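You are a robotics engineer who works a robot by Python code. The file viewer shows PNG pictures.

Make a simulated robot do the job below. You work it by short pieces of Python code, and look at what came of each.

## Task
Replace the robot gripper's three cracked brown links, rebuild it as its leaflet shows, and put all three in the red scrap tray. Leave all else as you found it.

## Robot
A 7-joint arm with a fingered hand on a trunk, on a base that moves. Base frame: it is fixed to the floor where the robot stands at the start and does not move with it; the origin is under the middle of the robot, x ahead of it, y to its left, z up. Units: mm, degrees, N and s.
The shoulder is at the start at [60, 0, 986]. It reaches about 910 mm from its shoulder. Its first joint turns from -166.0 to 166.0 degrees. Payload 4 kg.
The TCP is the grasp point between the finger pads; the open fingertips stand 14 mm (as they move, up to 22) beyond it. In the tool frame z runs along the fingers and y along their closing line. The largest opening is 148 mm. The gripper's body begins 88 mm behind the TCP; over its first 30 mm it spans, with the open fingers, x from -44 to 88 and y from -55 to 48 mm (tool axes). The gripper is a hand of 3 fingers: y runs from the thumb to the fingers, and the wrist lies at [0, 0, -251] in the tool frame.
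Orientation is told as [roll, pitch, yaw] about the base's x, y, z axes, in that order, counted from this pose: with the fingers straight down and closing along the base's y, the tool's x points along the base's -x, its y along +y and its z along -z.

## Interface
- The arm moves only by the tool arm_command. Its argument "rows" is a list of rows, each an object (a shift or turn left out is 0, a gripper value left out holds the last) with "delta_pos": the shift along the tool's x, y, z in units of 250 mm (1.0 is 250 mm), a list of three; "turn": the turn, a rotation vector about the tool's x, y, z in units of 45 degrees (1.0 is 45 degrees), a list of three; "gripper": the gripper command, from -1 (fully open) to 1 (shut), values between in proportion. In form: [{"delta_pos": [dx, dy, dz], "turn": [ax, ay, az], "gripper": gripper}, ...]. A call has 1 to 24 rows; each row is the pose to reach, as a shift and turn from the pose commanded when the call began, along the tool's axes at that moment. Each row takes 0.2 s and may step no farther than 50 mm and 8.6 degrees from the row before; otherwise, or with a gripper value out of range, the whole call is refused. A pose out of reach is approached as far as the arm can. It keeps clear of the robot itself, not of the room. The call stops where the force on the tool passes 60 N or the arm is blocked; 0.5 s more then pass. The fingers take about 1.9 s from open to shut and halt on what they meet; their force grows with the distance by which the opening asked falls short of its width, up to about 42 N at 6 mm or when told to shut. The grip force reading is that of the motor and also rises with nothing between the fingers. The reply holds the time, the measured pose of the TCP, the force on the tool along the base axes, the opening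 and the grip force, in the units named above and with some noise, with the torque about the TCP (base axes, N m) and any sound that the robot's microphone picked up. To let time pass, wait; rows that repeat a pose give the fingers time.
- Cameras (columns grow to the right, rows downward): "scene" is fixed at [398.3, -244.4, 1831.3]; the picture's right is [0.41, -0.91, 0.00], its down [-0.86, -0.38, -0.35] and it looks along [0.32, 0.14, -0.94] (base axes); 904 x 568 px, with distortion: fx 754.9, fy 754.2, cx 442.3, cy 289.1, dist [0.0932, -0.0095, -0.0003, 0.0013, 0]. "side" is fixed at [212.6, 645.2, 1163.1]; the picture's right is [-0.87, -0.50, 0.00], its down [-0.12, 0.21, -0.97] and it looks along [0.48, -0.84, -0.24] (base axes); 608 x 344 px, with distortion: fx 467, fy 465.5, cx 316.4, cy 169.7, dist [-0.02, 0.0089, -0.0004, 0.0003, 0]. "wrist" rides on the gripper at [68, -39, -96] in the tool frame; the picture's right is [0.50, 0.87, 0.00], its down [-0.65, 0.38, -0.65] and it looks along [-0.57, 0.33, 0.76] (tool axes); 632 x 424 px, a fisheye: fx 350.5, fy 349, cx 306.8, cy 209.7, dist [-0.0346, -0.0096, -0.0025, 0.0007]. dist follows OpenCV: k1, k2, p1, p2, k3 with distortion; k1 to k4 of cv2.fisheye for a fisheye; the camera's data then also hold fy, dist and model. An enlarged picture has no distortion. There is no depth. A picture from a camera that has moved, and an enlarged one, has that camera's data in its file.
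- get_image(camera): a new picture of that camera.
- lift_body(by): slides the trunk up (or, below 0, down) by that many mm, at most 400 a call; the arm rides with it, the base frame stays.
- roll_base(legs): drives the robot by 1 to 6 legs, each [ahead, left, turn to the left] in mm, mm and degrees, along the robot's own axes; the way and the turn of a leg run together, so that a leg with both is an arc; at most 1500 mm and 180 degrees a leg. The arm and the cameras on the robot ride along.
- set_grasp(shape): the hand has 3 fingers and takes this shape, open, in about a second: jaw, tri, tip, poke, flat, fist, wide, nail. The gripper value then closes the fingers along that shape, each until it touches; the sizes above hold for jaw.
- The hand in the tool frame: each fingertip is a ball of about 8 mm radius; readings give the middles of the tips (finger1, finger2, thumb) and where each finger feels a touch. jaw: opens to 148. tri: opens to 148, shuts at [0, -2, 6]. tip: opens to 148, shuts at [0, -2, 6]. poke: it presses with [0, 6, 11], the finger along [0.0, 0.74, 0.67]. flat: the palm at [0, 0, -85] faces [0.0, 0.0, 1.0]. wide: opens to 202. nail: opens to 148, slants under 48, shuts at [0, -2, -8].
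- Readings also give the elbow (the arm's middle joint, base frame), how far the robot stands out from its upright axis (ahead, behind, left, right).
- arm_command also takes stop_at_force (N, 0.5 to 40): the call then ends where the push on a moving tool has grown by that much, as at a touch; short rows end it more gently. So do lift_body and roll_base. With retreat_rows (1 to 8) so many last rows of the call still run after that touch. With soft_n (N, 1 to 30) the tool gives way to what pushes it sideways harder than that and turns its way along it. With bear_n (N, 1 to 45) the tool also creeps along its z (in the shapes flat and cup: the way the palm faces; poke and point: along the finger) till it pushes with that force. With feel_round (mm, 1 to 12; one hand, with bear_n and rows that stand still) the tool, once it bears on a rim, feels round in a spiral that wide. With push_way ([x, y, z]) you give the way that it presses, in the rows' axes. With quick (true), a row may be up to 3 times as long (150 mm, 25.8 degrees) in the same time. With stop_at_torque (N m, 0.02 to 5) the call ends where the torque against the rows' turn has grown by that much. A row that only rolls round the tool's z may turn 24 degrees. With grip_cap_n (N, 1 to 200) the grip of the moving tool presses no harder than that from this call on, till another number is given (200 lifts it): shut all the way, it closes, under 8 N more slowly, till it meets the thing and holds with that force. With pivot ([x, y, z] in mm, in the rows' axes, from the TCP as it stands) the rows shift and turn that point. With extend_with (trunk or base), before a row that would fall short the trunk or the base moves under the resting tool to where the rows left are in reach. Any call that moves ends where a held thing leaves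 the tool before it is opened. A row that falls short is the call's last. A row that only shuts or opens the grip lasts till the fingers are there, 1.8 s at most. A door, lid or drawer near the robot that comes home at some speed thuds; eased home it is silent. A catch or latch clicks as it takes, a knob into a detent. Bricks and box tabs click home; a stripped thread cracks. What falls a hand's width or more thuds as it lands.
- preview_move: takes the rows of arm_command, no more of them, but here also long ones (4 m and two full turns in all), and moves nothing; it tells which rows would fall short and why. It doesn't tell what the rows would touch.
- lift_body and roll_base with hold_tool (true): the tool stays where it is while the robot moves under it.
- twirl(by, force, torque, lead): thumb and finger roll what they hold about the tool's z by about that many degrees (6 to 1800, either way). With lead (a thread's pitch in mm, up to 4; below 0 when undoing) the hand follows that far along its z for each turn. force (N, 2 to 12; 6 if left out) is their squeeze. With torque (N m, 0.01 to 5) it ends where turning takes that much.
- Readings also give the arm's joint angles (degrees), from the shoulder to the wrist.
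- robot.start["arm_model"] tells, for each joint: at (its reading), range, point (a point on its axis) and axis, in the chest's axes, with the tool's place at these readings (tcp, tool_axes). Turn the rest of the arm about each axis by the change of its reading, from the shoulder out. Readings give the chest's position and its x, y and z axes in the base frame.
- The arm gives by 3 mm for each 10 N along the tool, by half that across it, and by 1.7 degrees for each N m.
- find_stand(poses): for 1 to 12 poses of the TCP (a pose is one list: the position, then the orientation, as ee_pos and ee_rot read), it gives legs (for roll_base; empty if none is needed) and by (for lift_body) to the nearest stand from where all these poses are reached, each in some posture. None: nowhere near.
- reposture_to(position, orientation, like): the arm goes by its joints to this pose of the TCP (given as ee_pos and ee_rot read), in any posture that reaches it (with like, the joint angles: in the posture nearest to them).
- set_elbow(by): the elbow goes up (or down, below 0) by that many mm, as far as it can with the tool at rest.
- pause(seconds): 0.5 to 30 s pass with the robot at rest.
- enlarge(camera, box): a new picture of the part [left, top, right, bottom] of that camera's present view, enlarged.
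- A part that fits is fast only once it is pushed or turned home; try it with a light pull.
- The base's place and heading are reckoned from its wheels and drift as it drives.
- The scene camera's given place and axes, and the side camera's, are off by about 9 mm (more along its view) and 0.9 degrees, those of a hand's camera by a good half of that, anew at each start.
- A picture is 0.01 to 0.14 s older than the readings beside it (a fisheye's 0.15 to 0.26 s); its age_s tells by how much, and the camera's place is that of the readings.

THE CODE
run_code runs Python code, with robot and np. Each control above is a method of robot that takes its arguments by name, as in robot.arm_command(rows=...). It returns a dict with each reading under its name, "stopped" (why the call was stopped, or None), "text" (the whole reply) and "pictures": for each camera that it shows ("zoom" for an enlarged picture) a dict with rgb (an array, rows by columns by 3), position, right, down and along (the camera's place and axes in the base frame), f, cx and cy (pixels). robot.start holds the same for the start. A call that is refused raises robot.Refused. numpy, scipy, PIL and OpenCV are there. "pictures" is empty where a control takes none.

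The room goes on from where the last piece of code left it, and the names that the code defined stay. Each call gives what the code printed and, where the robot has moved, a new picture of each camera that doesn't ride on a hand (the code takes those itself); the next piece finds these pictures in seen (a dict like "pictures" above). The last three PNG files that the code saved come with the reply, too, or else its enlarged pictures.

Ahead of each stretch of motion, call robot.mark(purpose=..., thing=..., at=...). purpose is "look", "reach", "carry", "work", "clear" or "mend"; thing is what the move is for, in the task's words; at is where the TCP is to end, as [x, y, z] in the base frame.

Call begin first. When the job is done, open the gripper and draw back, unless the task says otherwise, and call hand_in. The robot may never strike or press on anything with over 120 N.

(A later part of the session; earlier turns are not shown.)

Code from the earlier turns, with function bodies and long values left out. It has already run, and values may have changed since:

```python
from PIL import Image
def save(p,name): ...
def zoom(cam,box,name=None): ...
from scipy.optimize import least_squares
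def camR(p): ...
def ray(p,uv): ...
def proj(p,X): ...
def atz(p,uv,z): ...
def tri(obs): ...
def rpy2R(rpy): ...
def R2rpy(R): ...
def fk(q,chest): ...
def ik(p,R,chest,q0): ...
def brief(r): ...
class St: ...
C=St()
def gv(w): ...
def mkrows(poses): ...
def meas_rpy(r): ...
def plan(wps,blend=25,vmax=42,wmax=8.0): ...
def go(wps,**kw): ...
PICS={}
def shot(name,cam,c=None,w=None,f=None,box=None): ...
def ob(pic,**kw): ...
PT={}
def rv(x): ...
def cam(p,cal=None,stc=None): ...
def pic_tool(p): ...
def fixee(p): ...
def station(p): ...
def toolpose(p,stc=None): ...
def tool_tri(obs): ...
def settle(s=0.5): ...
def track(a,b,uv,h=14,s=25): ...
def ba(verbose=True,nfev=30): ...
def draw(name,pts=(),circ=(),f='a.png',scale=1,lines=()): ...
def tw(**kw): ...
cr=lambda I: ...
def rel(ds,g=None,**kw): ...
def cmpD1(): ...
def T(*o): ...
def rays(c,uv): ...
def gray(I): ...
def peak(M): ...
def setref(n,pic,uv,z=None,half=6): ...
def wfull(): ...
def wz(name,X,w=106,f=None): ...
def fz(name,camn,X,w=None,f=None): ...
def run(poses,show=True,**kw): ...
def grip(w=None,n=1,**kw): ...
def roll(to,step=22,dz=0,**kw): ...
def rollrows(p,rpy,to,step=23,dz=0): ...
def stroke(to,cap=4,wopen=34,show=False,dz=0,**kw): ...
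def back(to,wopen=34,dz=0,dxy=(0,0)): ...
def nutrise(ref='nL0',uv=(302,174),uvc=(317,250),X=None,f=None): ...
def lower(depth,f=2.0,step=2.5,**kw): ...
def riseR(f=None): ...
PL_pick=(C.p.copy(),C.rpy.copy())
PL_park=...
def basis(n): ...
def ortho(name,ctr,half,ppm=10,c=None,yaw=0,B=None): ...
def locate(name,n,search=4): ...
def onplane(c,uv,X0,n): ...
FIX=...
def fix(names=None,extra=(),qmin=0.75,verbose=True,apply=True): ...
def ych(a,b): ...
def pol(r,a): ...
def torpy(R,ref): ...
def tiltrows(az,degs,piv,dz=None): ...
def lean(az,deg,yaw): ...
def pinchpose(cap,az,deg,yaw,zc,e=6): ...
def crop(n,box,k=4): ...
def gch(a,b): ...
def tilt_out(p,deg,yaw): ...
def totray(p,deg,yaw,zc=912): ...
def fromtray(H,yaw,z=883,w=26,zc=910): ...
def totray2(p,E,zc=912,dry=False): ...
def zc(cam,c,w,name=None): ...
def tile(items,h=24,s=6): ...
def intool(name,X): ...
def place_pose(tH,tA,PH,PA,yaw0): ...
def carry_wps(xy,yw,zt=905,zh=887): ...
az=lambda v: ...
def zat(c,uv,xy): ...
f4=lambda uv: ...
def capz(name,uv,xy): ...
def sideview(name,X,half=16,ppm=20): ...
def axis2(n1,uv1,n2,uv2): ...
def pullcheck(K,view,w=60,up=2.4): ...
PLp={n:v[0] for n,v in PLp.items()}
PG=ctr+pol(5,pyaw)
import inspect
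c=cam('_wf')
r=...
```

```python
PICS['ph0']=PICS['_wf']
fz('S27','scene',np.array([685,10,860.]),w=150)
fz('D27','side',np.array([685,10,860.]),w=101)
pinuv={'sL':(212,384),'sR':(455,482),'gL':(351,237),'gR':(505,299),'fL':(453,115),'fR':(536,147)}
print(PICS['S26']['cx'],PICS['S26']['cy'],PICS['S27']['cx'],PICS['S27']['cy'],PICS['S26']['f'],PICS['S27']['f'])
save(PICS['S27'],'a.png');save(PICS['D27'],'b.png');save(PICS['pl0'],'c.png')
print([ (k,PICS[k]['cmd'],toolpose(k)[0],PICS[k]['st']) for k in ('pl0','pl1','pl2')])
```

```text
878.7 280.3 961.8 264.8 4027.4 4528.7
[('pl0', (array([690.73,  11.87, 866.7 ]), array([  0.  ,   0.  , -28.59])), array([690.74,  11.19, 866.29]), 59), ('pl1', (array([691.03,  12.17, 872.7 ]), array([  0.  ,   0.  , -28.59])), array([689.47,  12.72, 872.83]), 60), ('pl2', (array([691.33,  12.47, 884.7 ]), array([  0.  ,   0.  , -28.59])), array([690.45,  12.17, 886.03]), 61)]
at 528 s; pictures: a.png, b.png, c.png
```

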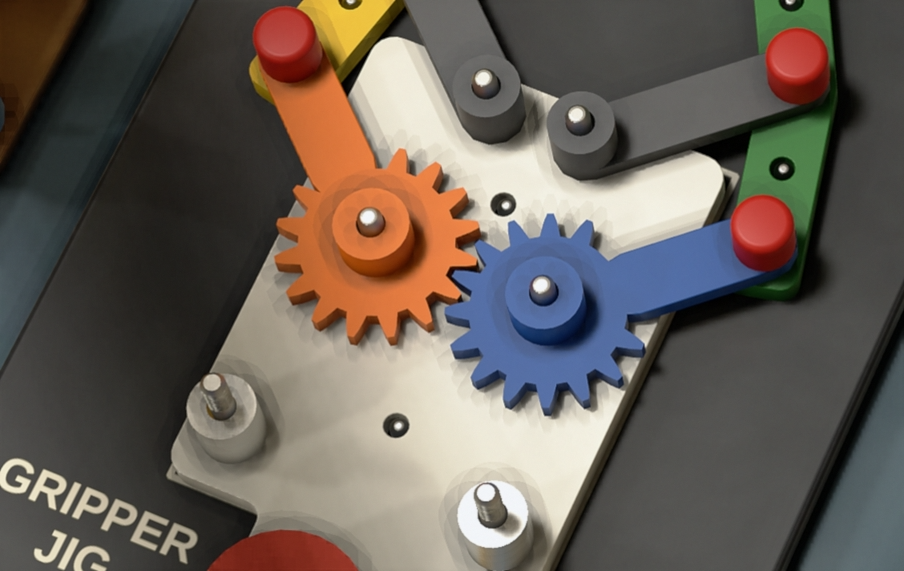

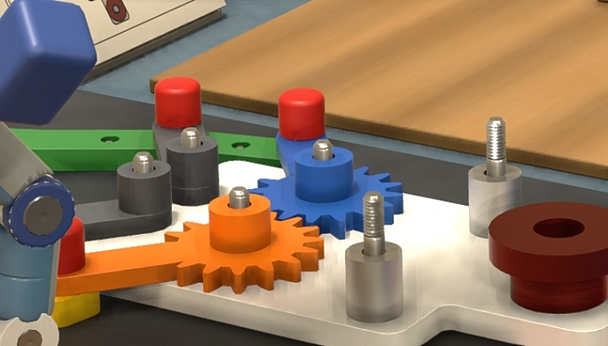

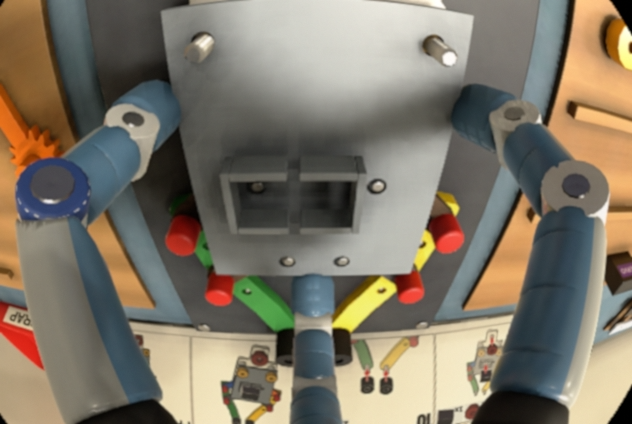

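```python
S={'sL':(211,382),'sR':(487,490),'gL':(369,217),'gR':(541,286),'fL':(484,79),'fR':(577,114)}
D={'sL':(372,195),'sR':(496,120),'gL':(239,190),'gR':(322,143),'fL':(143,156),'fR':(191,131)}
PIN={}
for k in S:
    X,e=T('S27',S[k],'D27',D[k]);PIN[k]=X;print(k,X.round(2),np.round(e,2))
hs={'sR':(194,39),'sL':(426,36),'fR':(285,259),'fL':(340,258),'gL':(374,181)}
for k,uv in hs.items():
    x0=np.clip(uv[0]-53,0,632-106);y0=np.clip(uv[1]-36,0,424-71)
    shot('h_'+k,'wrist',box=[x0,y0,x0+106,y0+71])
    print(k,PICS['h_'+k]['rgb'].shape)
Image.fromarray(np.vstack([np.hstack([PICS['h_sR']['rgb'],PICS['h_sL']['rgb']]),np.hstack([PICS['h_fR']['rgb'],PICS['h_gL']['rgb']])]).astype('uint8')).save('a.png')
```

```text
sL [637.49  44.42 874.4 ] [0.11 0.11]
sR [640.23 -23.78 874.35] [0.29 0.29]
gL [691.69  34.07 861.75] [0.08 0.08]
gR [693.21  -9.61 861.65] [0.25 0.25]
fL [733.96  25.64 861.47] [0.08 0.08]
fR [734.81   1.72 861.66] [0.13 0.13]
sR (632, 632, 3)
sL (632, 632, 3)
fR (632, 632, 3)
fL (632, 632, 3)
gL (632, 632, 3)
at 528 s; pictures: a.png
```

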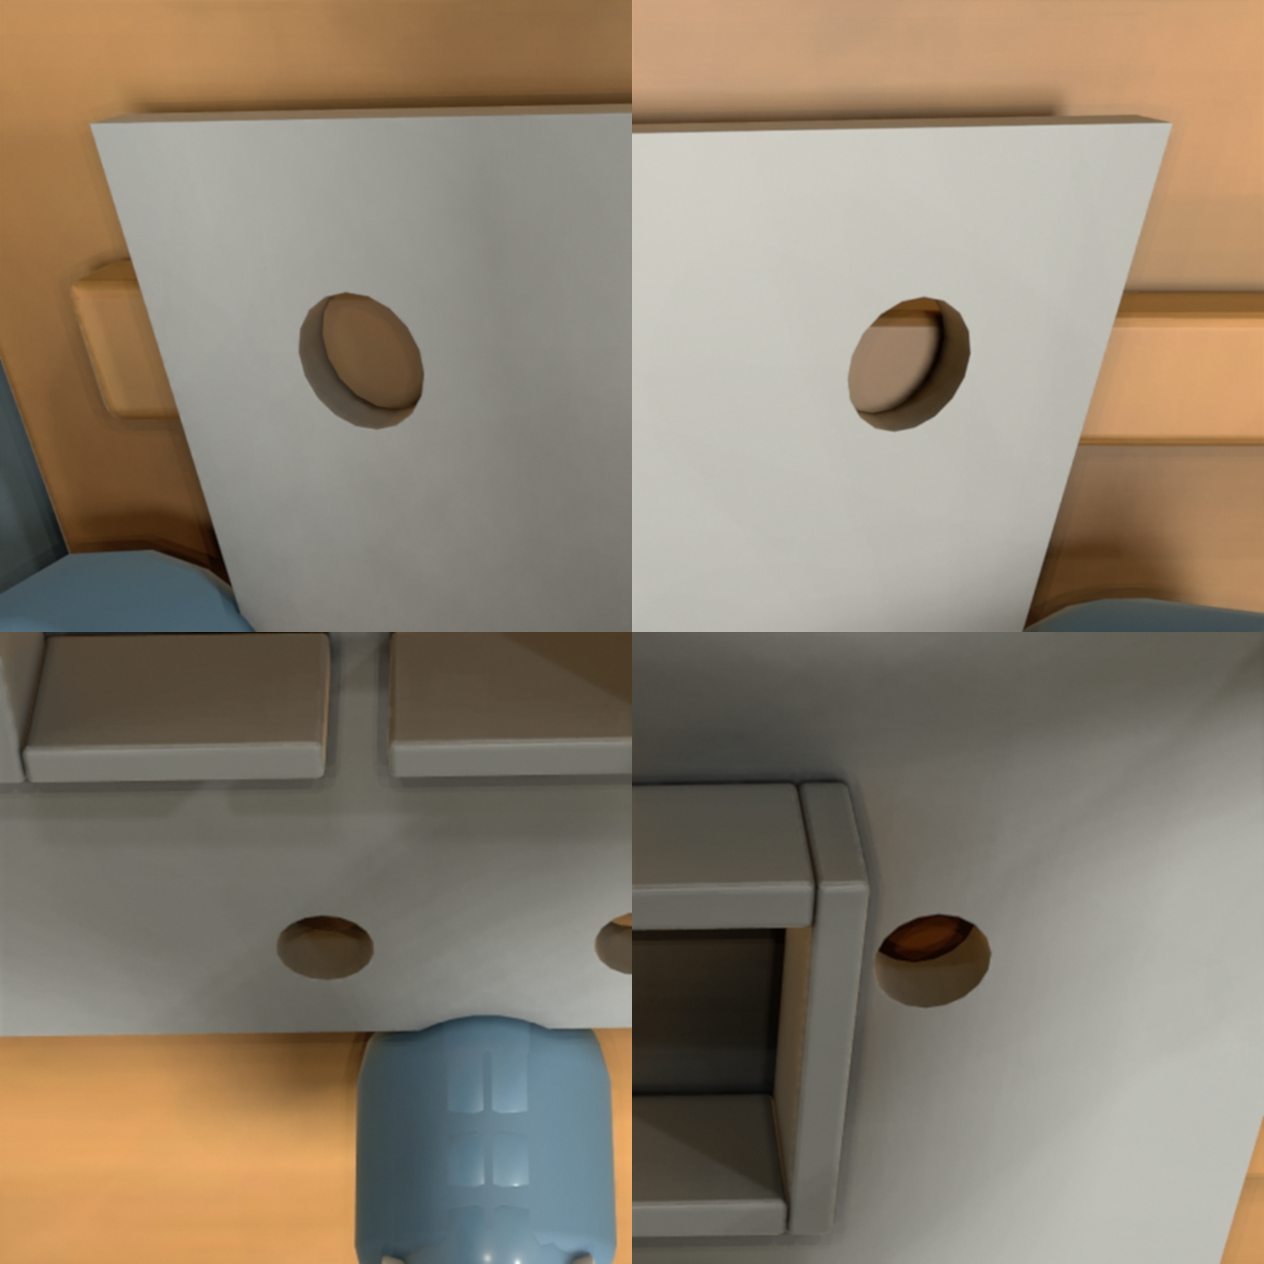

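```python
PAT={'sL':(0,34),'sR':(0,-34),'gL':(54,22),'gR':(54,-22),'fL':(96,12),'fR':(96,-12)}
def fitpat(P):
    def f(x):
        R=rv([0,0,x[2]])[:2,:2]
        return np.concatenate([x[:2]+R@np.array(PAT[k])-P[k][:2] for k in P])
    so=least_squares(f,[640,10,0]);return so.x,so.fun.round(2)
print('pins',fitpat(PIN))
print('parked',fitpat({k:PLp[k] for k in ('sL','sR','fL','fR')}))
def platefit(obs,z0,free_tilt=False):
    def f(x):
        R=rv([x[4],x[5],x[3]]);res=[]
        for nm,k,uv in obs:
            o,d=ray(cam(nm),uv);X=x[:3]+R@np.r_[PAT[k],0];res+=list(np.cross(d,X-o))
        return np.r_[res,x[4:]*(0.02 if free_tilt else 10)]
    o,d=ray(cam(obs[0][0]),obs[0][2]);X0=o+d*(z0-o[2])/d[2]
    so=least_squares(f,np.r_[X0,0,0,0]);return so.x,np.abs(so.fun).max()
obs=[('h_sR','sR',(362,360)),('h_sL','sL',(277,364)),('h_fR','fR',(325,315)),('h_gL','gL',(301,329))]
x,e=platefit(obs,841);print(x,e);print(platefit(obs,841,True))
a,R=toolpose('h_sR');print(a,R2rpy(R))
tO=R.T@(x[:3]-a);print(tO, 'yaw rel',x[3]-R2rpy(R)[2])
obs0=[('pl2','sR',None)]
save(PICS['pl2'],'a.png')
```

```text
pins (array([638.6 ,  10.28,   2.07]), array([-0.12, -0.17, -0.4 ,  0.07,  0.08,  0.13,  0.14, -0.15,  0.15,  0.09,  0.15,  0.02]))
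parked (array([659.93, 197.16,   1.67]), array([-0.12,  0.11, -0.07, -0.07, -0.01, -0.01,  0.19, -0.02]))
[656.85 194.78 839.     2.99   0.     0.  ] 0.03805237686943741
(array([656.85, 194.73, 838.98,   3.03,   0.21,  -0.02]), np.float64(0.023885679723321118))
[710.86 198.6  843.91] [ -0.06   0.04 -28.  ]
[ 45.89 -28.73   4.97] yaw rel 30.98902076486856
at 528 s; pictures: a.png
```

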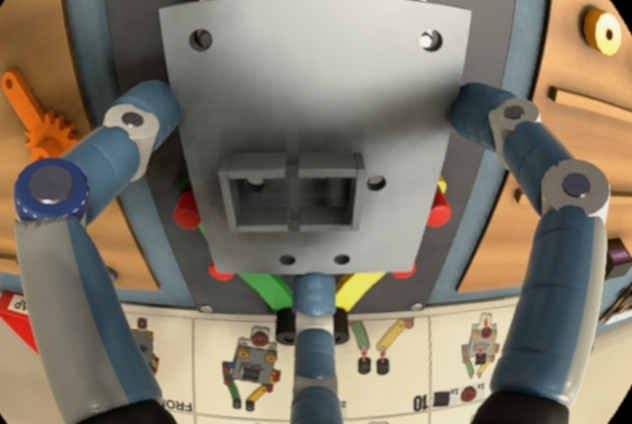

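```python
xp,_=fitpat(PIN)
yawT=xp[2]-(x[3]-R2rpy(R)[2])
Rt=rpy2R([0,0,yawT]);pT=np.r_[xp[:2],862.5]-Rt@tO
print(pT,yawT)
yc=yawT-0.3
robot.mark(purpose='carry',thing='top plate',at=[float(v) for v in pT])
p0=C.p.copy()
r=go([dict(p=[p0[0],p0[1],905],v=20,b=30),dict(p=[pT[0],pT[1],905],yaw=yc,v=35,b=14),dict(p=[pT[0],pT[1],888.5],v=8)],blend=25)
settle()
PICS['ph1']=wfull();save(PICS['ph1'],'a.png')
fz('t','side',np.array([665,20,875.]),w=101,f='b.png')
```

```text
[692.66  13.22 867.47] -28.923753480823432
t 530.3 cmd [692.66  13.22 888.5 ] [  0.     0.   -29.22] res [ 0.14 -0.42 -1.3 ] [0.1  0.2  0.42] F [0.6, -0.1, -0.5] M [-0.01, -0.01, 0.01] w 101.1 gf 3.6 stop None
    {'fingertips': [[49.8, 29.0, 5.1], [-49.9, 27.8, 6.6], [-0.4, -64.0, 6.2]], 'touch': [[47.6, 23.1, 5.9], [-44.7, 25.5, 6.5], [3.1, -56.7, 6.0]], 'joint angles': [-4.9, 16.0, 10.8, 110.5, -3.4, 54.0, -43.9]}
pause: pos [692.7, 13.0, 887.5] [0.1, 0.2, -28.8] res [ 0.04 -0.22 -1.  ] F [-0.3, 0.4, -0.3] M [-0.02, -0.01, 0.0] w 101.1 3.6 [[49.8, 29.0, 5.1], [-49.9, 27.8, 6.6], [-0.4, -64.0, 6.2]]
at 531 s; pictures: scene, side, a.png, b.png
```

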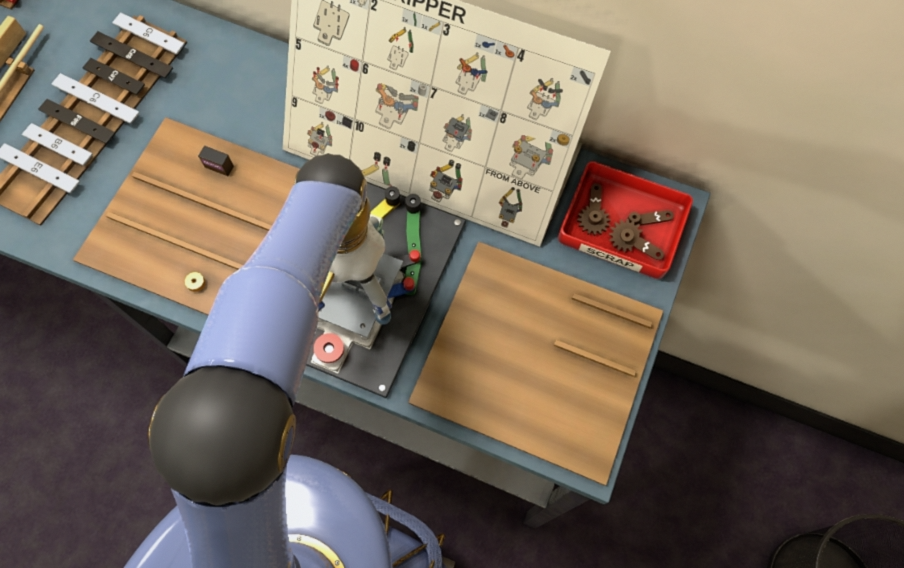

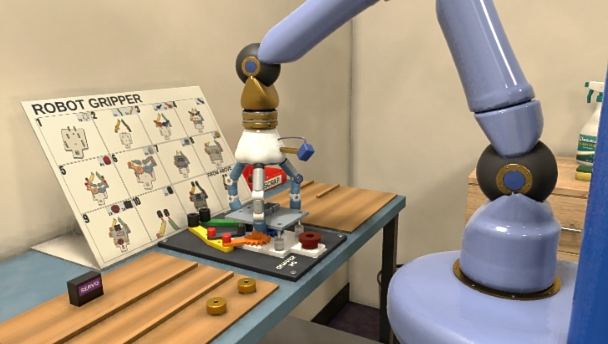

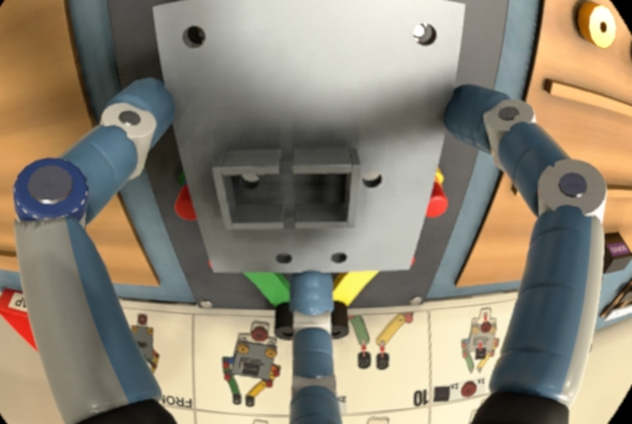

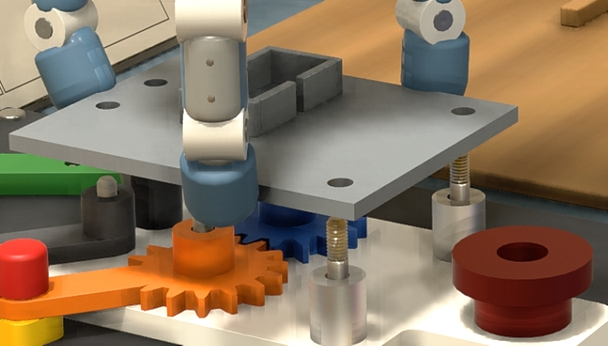

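```python
PICS['pv_s']=PICS['t']
hs={'sR':(194,36),'sL':(425,34),'fR':(284,258),'fL':(339,258),'gL':(373,180)}
for k,uv in hs.items():
    x0=np.clip(uv[0]-53,0,632-106);y0=np.clip(uv[1]-36,0,424-71)
    shot('h_'+k,'wrist',box=[x0,y0,x0+106,y0+71])
Image.fromarray(np.vstack([np.hstack([PICS['h_sR']['rgb'],PICS['h_sL']['rgb']]),np.hstack([PICS['h_fR']['rgb'],PICS['h_gL']['rgb']])]).astype('uint8')).save('a.png')
fz('pv_S','scene',np.array([660,-10,880.]),w=150,f='b.png')
Image.fromarray(crop('pv_s',(290,80,530,280),4)).save('c.png')
a,R=fix(apply=False)
```

```text
fix [692.74  12.64 889.44] [  0.08   0.22 -28.84] sd [0.46 0.31 0.36] cmd [692.66  13.22 888.5 ] [  0.     0.   -29.22] corr [ 0.3  -0.42  0.36 -0.    0.    0.  ]
    [('rFL', 0.91, 0.1), ('rFR', 0.88, 0.2), ('lf0', 0.99, 0.1), ('lf2', 0.85, 0.1), ('lf6', 1.0, 0.0), ('lf7', 1.0, 0.1)]
at 531 s; pictures: a.png, b.png, c.png
```

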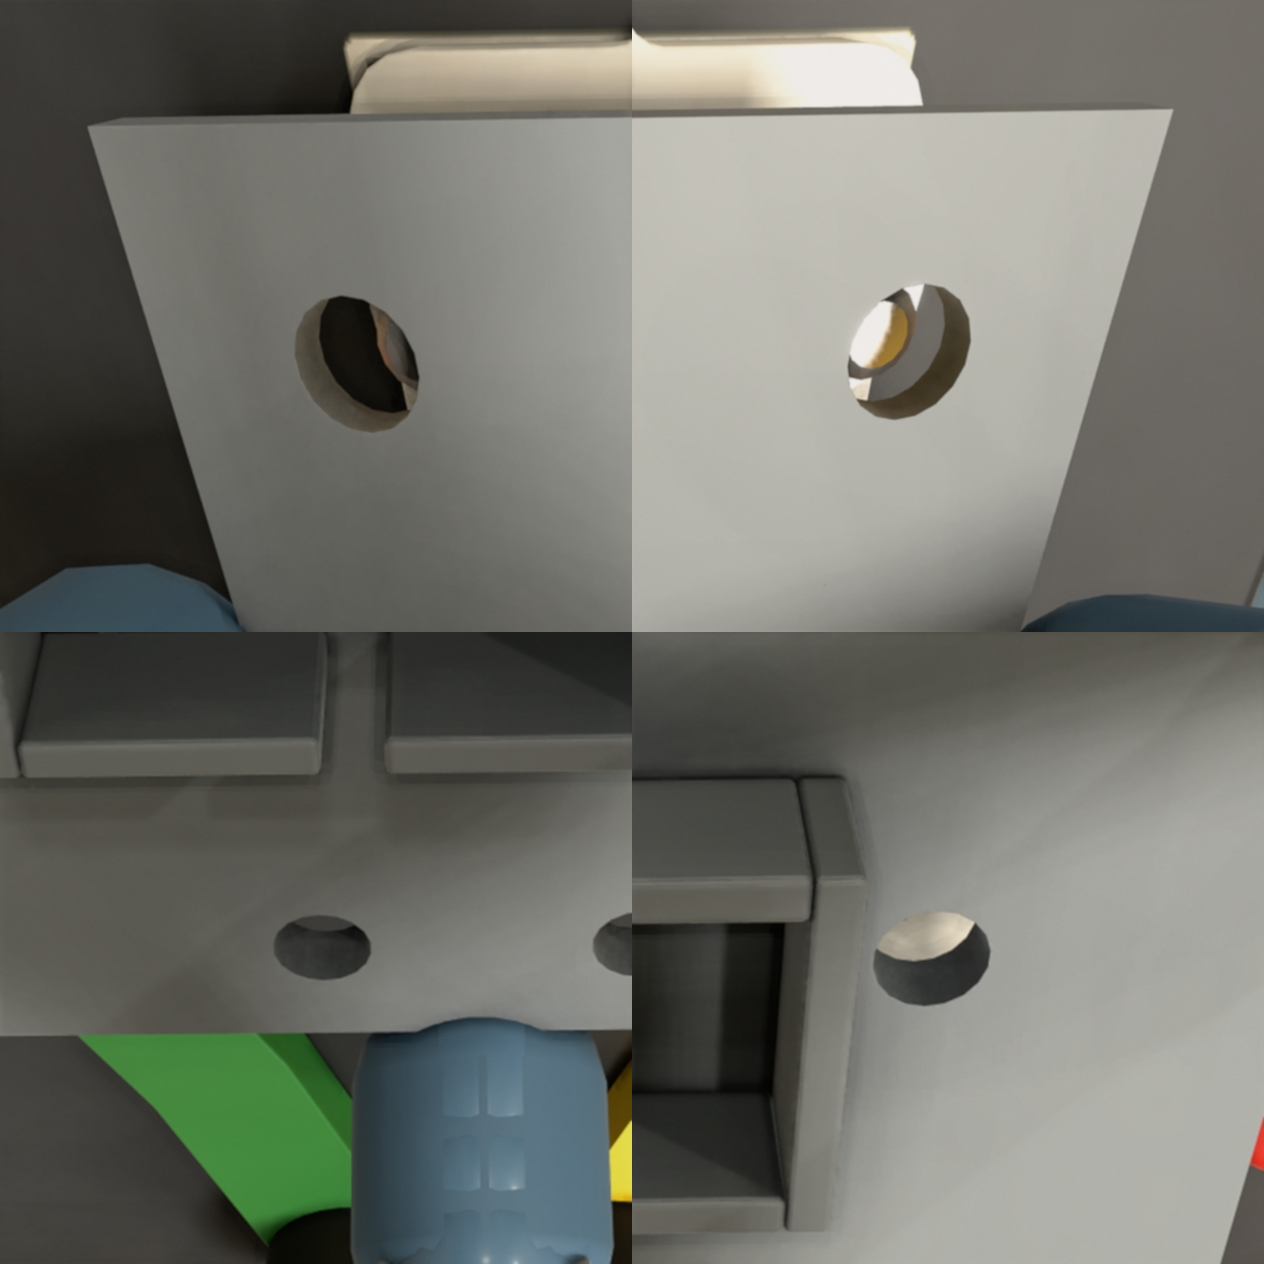

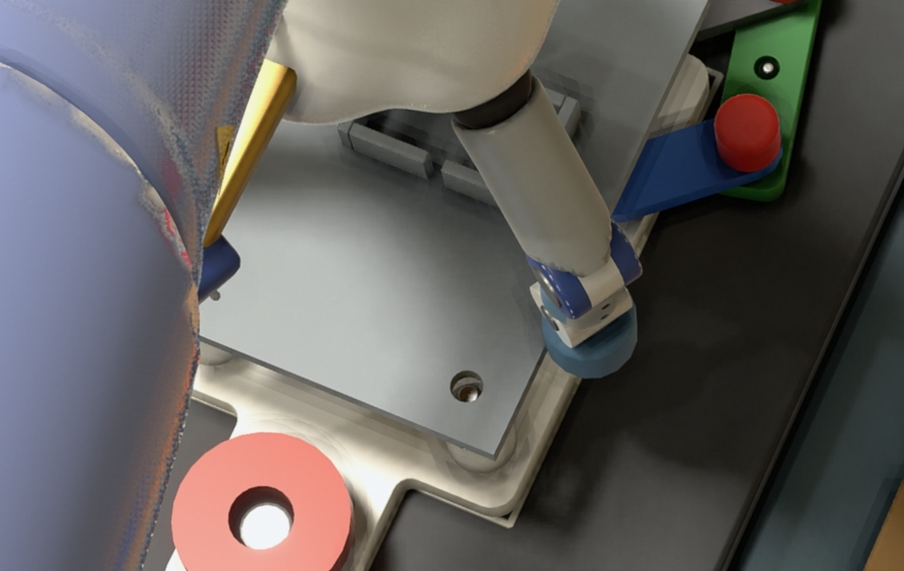

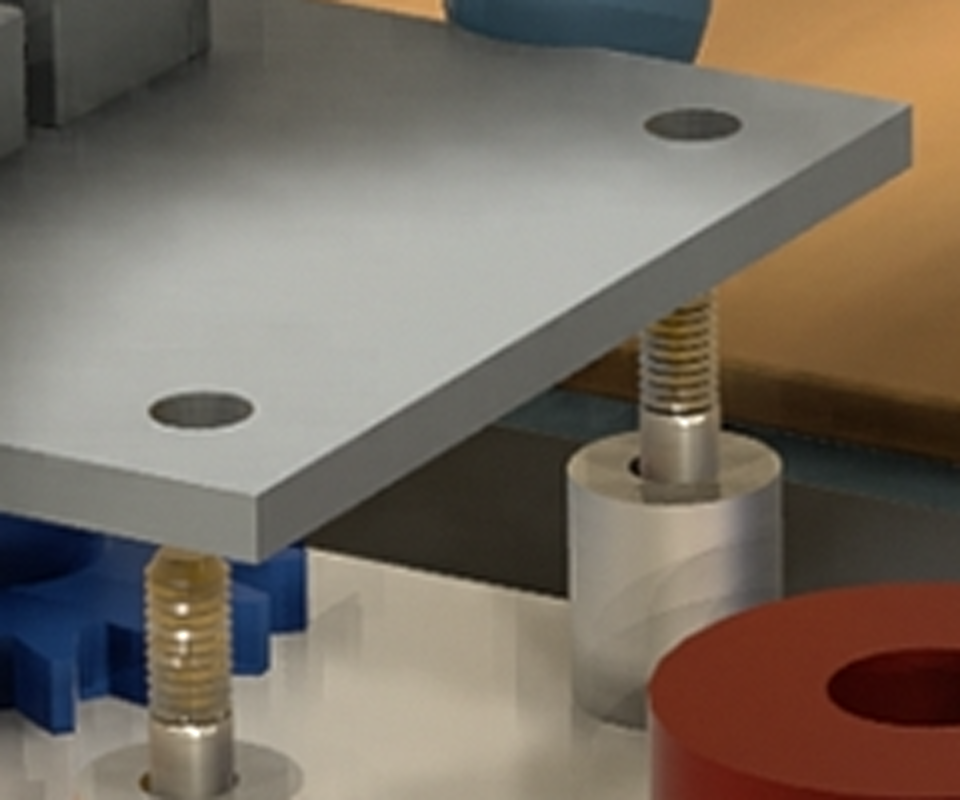

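```python
obs=[('h_sR','sR',(357,364)),('h_sL','sL',(277,351)),('h_fR','fR',(322,315)),('h_gL','gL',(300,326))]
x,e=platefit(obs,884,True);print('wrist only',x,e)
obs2=[('pv_s','sL',(340.1,182.2)),('pv_s','sR',(462.6,110.9)),('pv_s','fL',(108,105)),('pv_s','fR',(155.5,82.5)),('pv_S','sR',(466,387))]
x2,e=platefit(obs2,884,True);print('fixed only',x2,e)
x3,e=platefit(obs+obs2,884,True);print('all',x3,e)
for k,nm in (('sL','h_sL'),('sR','h_sR')):
    print(k,proj(cam(nm),PIN[k]),proj(cam('pv_s'),PIN[k]),proj(cam('pv_S'),PIN[k]))
print(atz(cam('h_sL'),(242,331),874.3),atz(cam('h_sR'),(417,342),874.3))
draw('h_sL',circ=[(PIN['sL'],1.7),(PIN['sL']-[0,0,1.2],2.9)],f='a.png');draw('h_sR',circ=[(PIN['sR'],1.7),(PIN['sR']-[0,0,1.2],2.9)],f='b.png')
Image.fromarray(np.hstack([np.array(Image.open('b.png'))[250:470,280:500],np.array(Image.open('a.png'))[250:470,150:370]])).resize((1320,660),Image.BICUBIC).save('a.png')
```

```text
wrist only [638.03   9.18 884.24   2.05   0.44  -0.17] 0.0215370463078699
fixed only [637.82   9.31 884.75   1.88   0.47  -0.07] 0.36024409677497715
all [637.85   9.22 884.68   1.96   0.43  -0.08] 0.34435042136234983
sL [246.76 331.09] [336.09 219.17] [191.21 282.54]
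sR [414.84 348.36] [458.87 143.66] [469.5  393.25]
[637.51  44.13 874.3 ] [639.86 -23.58 874.3 ]
at 531 s; pictures: b.png, a.png
```

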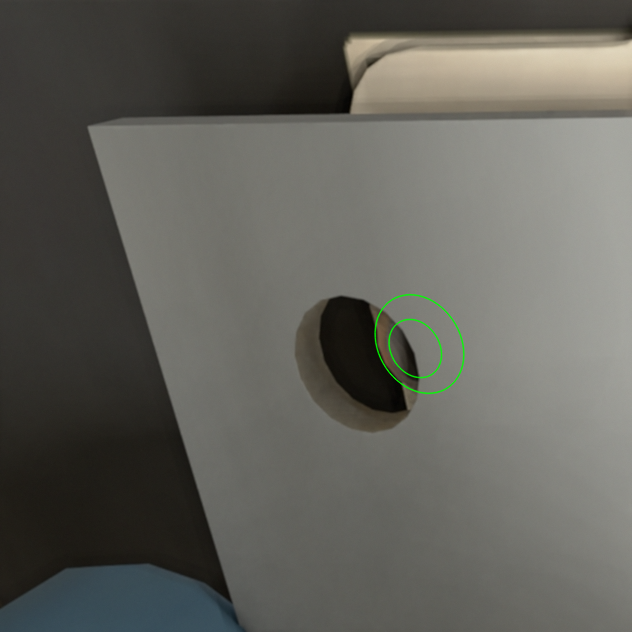

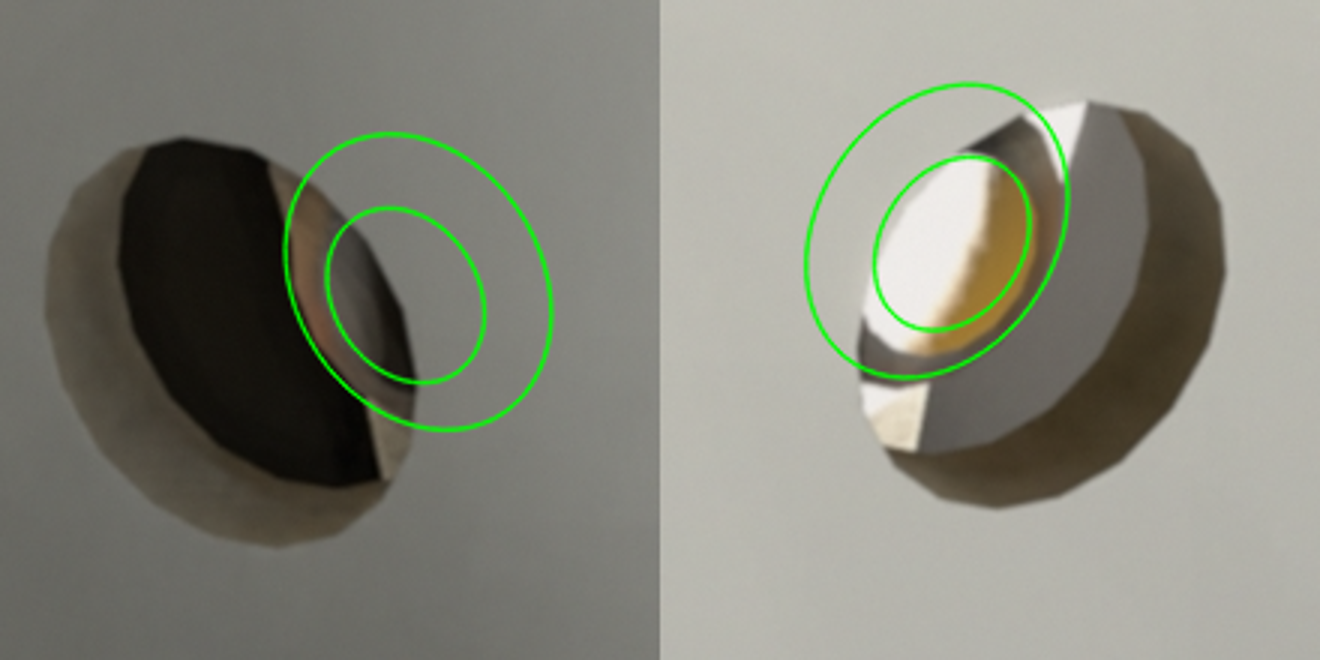

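```python
p0=C.p.copy()
r=go([dict(p=p0+[0.7,1.05,-4],v=3,b=1),dict(p=p0+[0.7,1.05,-17],v=3.5)],stop_at_force=1.5)
wfull();save(PICS['_wf'],'a.png')
fz('t','side',np.array([680,20,865.]),w=101,f='b.png')
```

```text
t 532.5 cmd [693.36  14.27 871.5 ] [  0.     0.   -29.22] res [ 0.64  0.73 -0.4 ] [0.1  0.2  0.42] F [0.2, 0.1, -0.2] M [0.06, -0.01, 0.04] w 101.1 gf 3.7 stop None
    {'fingertips': [[51.5, 28.3, 5.3], [-48.7, 27.5, 6.3], [-0.4, -64.0, 6.2]], 'touch': [[47.6, 23.4, 5.5], [-44.3, 24.6, 5.6], [3.2, -57.9, 6.5]], 'joint angles': [-5.3, 17.6, 10.7, 111.5, -3.9, 51.3, -43.2]}
at 532 s; pictures: scene, side, a.png, b.png
```

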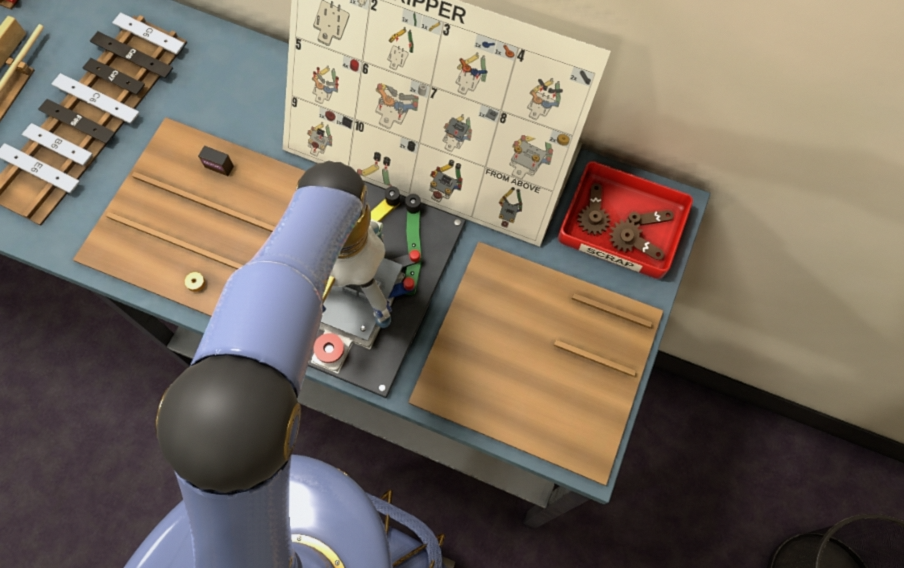

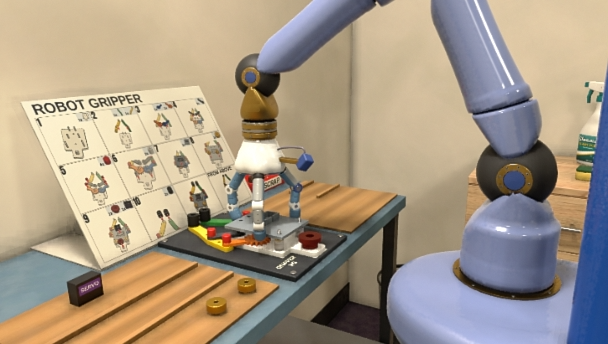

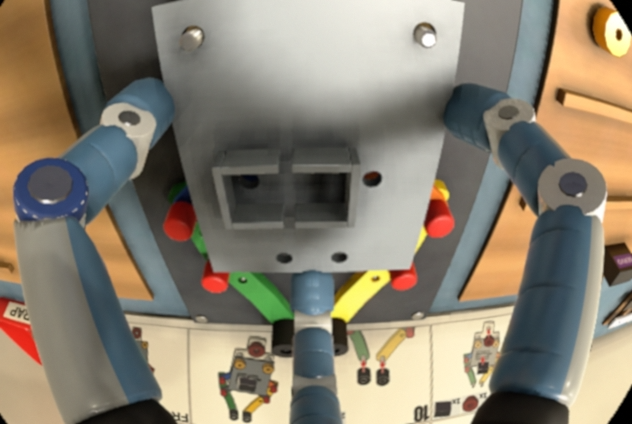

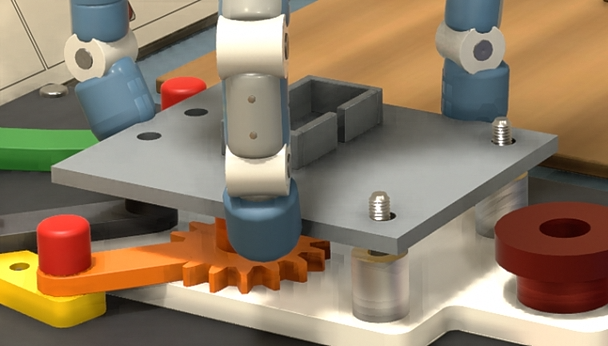

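```python
PICS['pv_s']=PICS['t']
for k,uv in hs.items():
    x0=np.clip(uv[0]-53,0,632-106);y0=np.clip(uv[1]-36,0,424-71)
    shot('h_'+k,'wrist',box=[x0,y0,x0+106,y0+71])
Image.fromarray(np.vstack([np.hstack([PICS['h_sR']['rgb'],PICS['h_sL']['rgb']]),np.hstack([PICS['h_fR']['rgb'],PICS['h_gL']['rgb']])]).astype('uint8')).save('a.png')
Image.fromarray(np.hstack([crop('pv_s',(120,95,220,155),6),crop('pv_s',(345,180,415,240),6)])).save('c.png')
a,R=fix(apply=False)
for k,uv in (('fL',(149,135.5)),('fR',(196,112.5))):
    print(k,zat(cam('pv_s'),uv,PIN[k][:2]),PIN[k])
```

```text
fix [693.12  14.39 874.54] [  0.06   0.22 -28.88] sd [0.54 0.31 0.39] cmd [693.36  14.27 871.5 ] [  0.     0.   -29.22] corr [-0.13  0.23  2.79 -0.   -0.01  0.01]
    [('rFL', 0.9, 0.1), ('rFR', 0.88, 0.2), ('lf0', 0.99, 0.1), ('lf6', 1.0, 0.0), ('lf7', 1.0, 0.0)]
fL [733.83  25.53 868.02] [733.96  25.64 861.47]
fR [734.8    1.71 867.63] [734.81   1.72 861.66]
at 532 s; pictures: a.png, c.png
```

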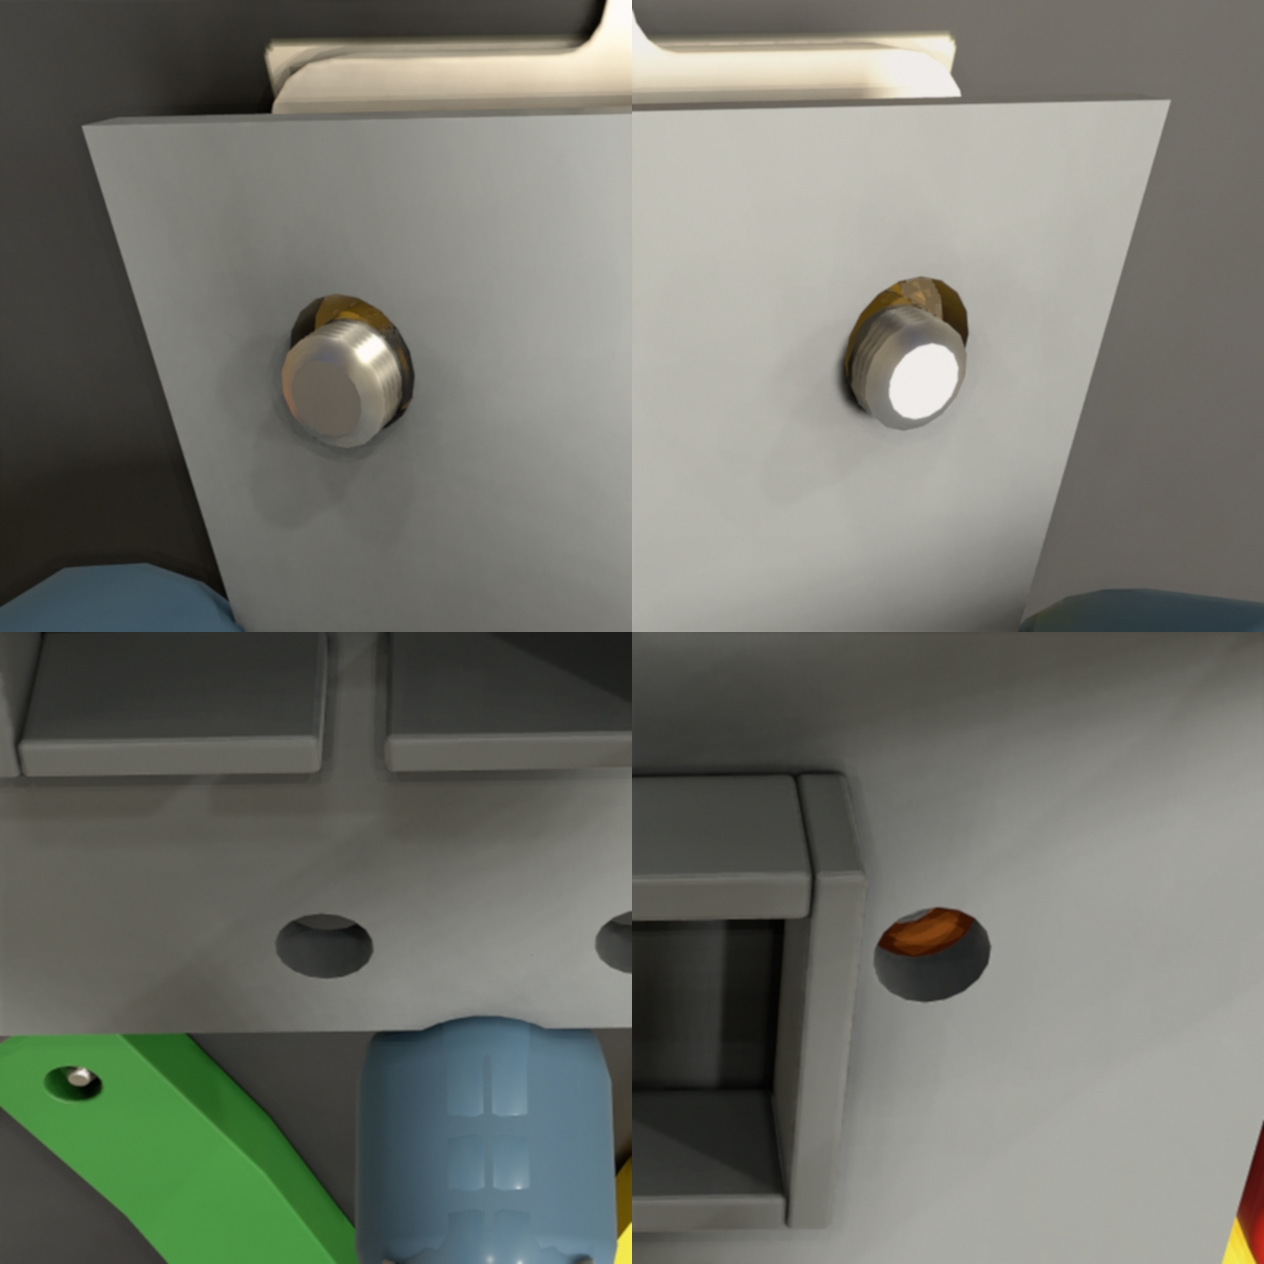

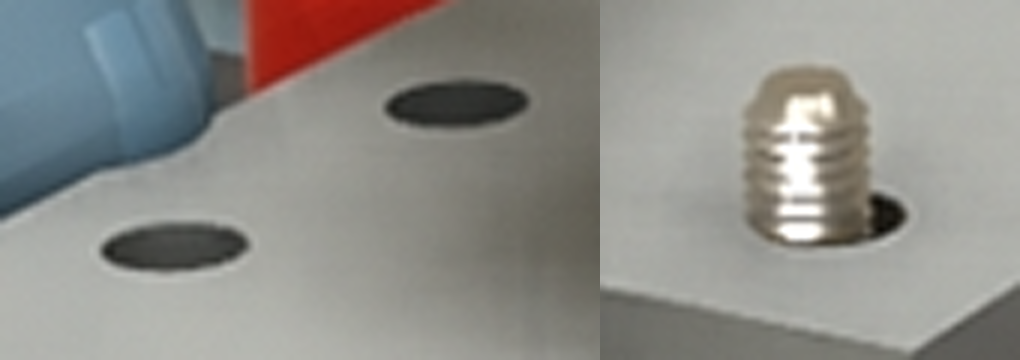

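```python
p0=C.p.copy()
r=run([(p0+[0.3,0.1,-d],C.rpy,None) for d in (1.2,2.6,4.0,5.2,6.2,7.0)],stop_at_force=1.5)
wfull();save(PICS['_wf'],'a.png')
fz('t','side',np.array([680,20,865.]),w=101,f='b.png')
print(zat(cam('t'),(149,150),PIN['fL'][:2]))
```

```text
t 533.7 cmd [693.52  14.33 870.84] [  0.     0.   -29.22] res [-0.12  1.27  0.06] [0.1  0.2  0.42] F [0.4, -0.1, -0.8] M [-0.01, 0.0, -0.01] w 100.9 gf 4.4 stop stopped in row 4: the force on the tool changed by as much as was asked; the commanded pose now lies on the row's line, as far along as the tool got
    {'fingertips': [[49.8, 28.2, 6.2], [-48.7, 27.5, 6.3], [-0.4, -64.0, 6.2]], 'touch': [[47.3, 23.2, 5.5], [-44.7, 24.7, 6.0], [2.7, -58.3, 6.4]], 'joint angles': [-5.3, 17.8, 10.7, 111.6, -3.9, 51.0, -43.2]}
[733.98  25.65 863.42]
at 534 s; pictures: scene, side, a.png, b.png
```

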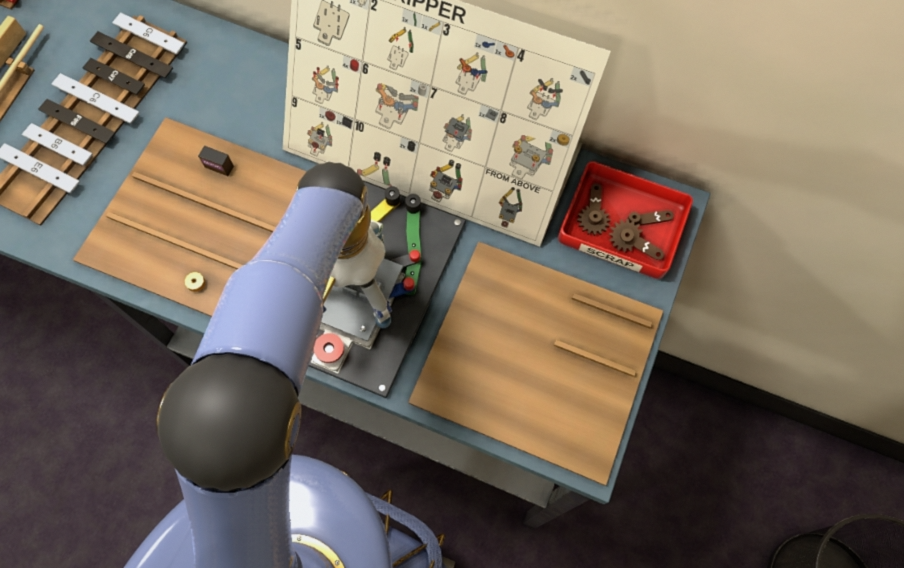

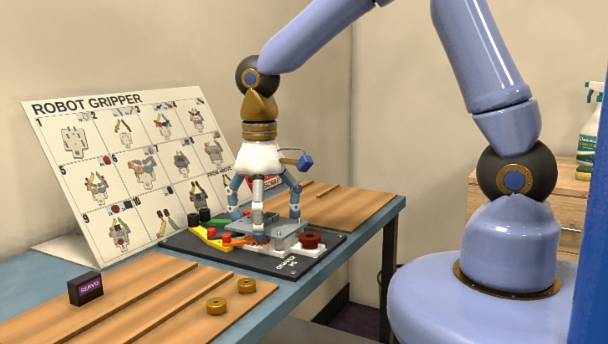

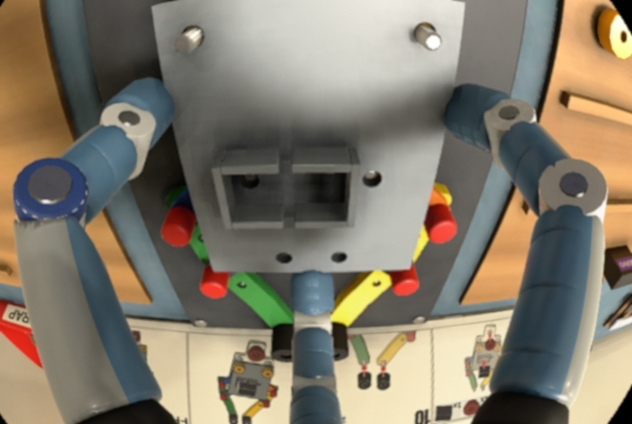

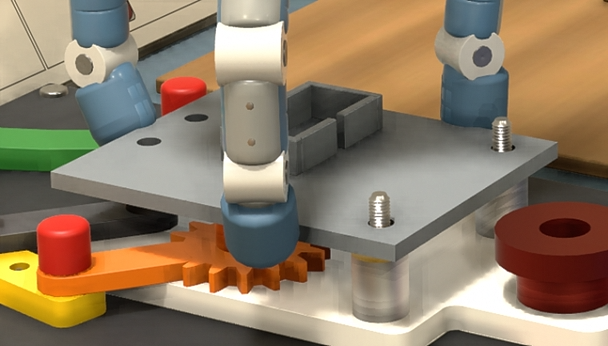

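```python
PICS['pv_s']=PICS['t']
hs['gR']=(250,181)
for k,uv in hs.items():
    x0=np.clip(uv[0]-53,0,632-106);y0=np.clip(uv[1]-36,0,424-71)
    shot('h_'+k,'wrist',box=[x0,y0,x0+106,y0+71])
cc=lambda n:crop(n,(220,220,420,440),2)
Image.fromarray(np.vstack([np.hstack([cc('h_sR'),cc('h_gR'),cc('h_fR')]),np.hstack([cc('h_sL'),cc('h_gL'),cc('h_fL')])]).astype('uint8')).save('a.png')
a,R=fix(apply=False)
for k,uv in (('fL',(149,141.5)),('fR',(196,118))):
    print(k,zat(cam('pv_s'),uv,PIN[k][:2]),PIN[k])
fz('pv_S','scene',np.array([660,-10,865.]),w=150,f='b.png')
print(C.last['text'])
```

```text
fix [693.29  14.31 870.67] [  0.05   0.23 -28.86] sd [0.52 0.31 0.37] cmd [693.52  14.33 870.84] [  0.     0.   -29.22] corr [ 0.18 -0.52 -0.59 -0.    0.01 -0.  ]
    [('rFL', 0.88, 0.0), ('rFR', 0.86, 0.2), ('lf0', 0.99, 0.3), ('lf6', 1.0, 0.0), ('lf7', 1.0, 0.0)]
fL [733.89  25.58 866.12] [733.96  25.64 861.47]
fR [734.86   1.75 865.85] [734.81   1.72 861.66]
time_s: 533.7
ee_pos: [693.4, 15.6, 870.9]
ee_rot: [0.1, 0.2, -28.8]
wrist_force: [0.4, -0.1, -0.8]
moment: [-0.01, 0.0, -0.01]
gripper_width: 100.9
gripper_force: 4.4
shape: jaw
fingertips: [[49.8, 28.2, 6.2], [-48.7, 27.5, 6.3], [-0.4, -64.0, 6.2]]
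touch: [[47.3, 23.2, 5.5], [-44.7, 24.7, 6.0], [2.7, -58.3, 6.4]]
joint angles: [-5.3, 17.8, 10.7, 111.6, -3.9, 51.0, -43.2]
elbow: [429.3, -66.9, 1294.8]
joints allow a turn about the tool's z of: [270.0, -180.0]
trunk travel left (down, up): [-422.0, 168.0]
robot x, y, heading: [235.4, -84.5, 0.4]
stands out: [537.0, 351.0, 314.0, 314.0]
chest position: [236.9, -86.8, 987.6]
chest axes: [[1.0, -0.0007, -0.0001], [0.0007, 1.0, -0.0001], [0.0001, 0.0001, 1.0]]
stopped in row 4: the force on the tool changed by as much as was asked; the commanded pose now lies on the row's line, as far along as the tool got
at 534 s; pictures: a.png, b.png
```

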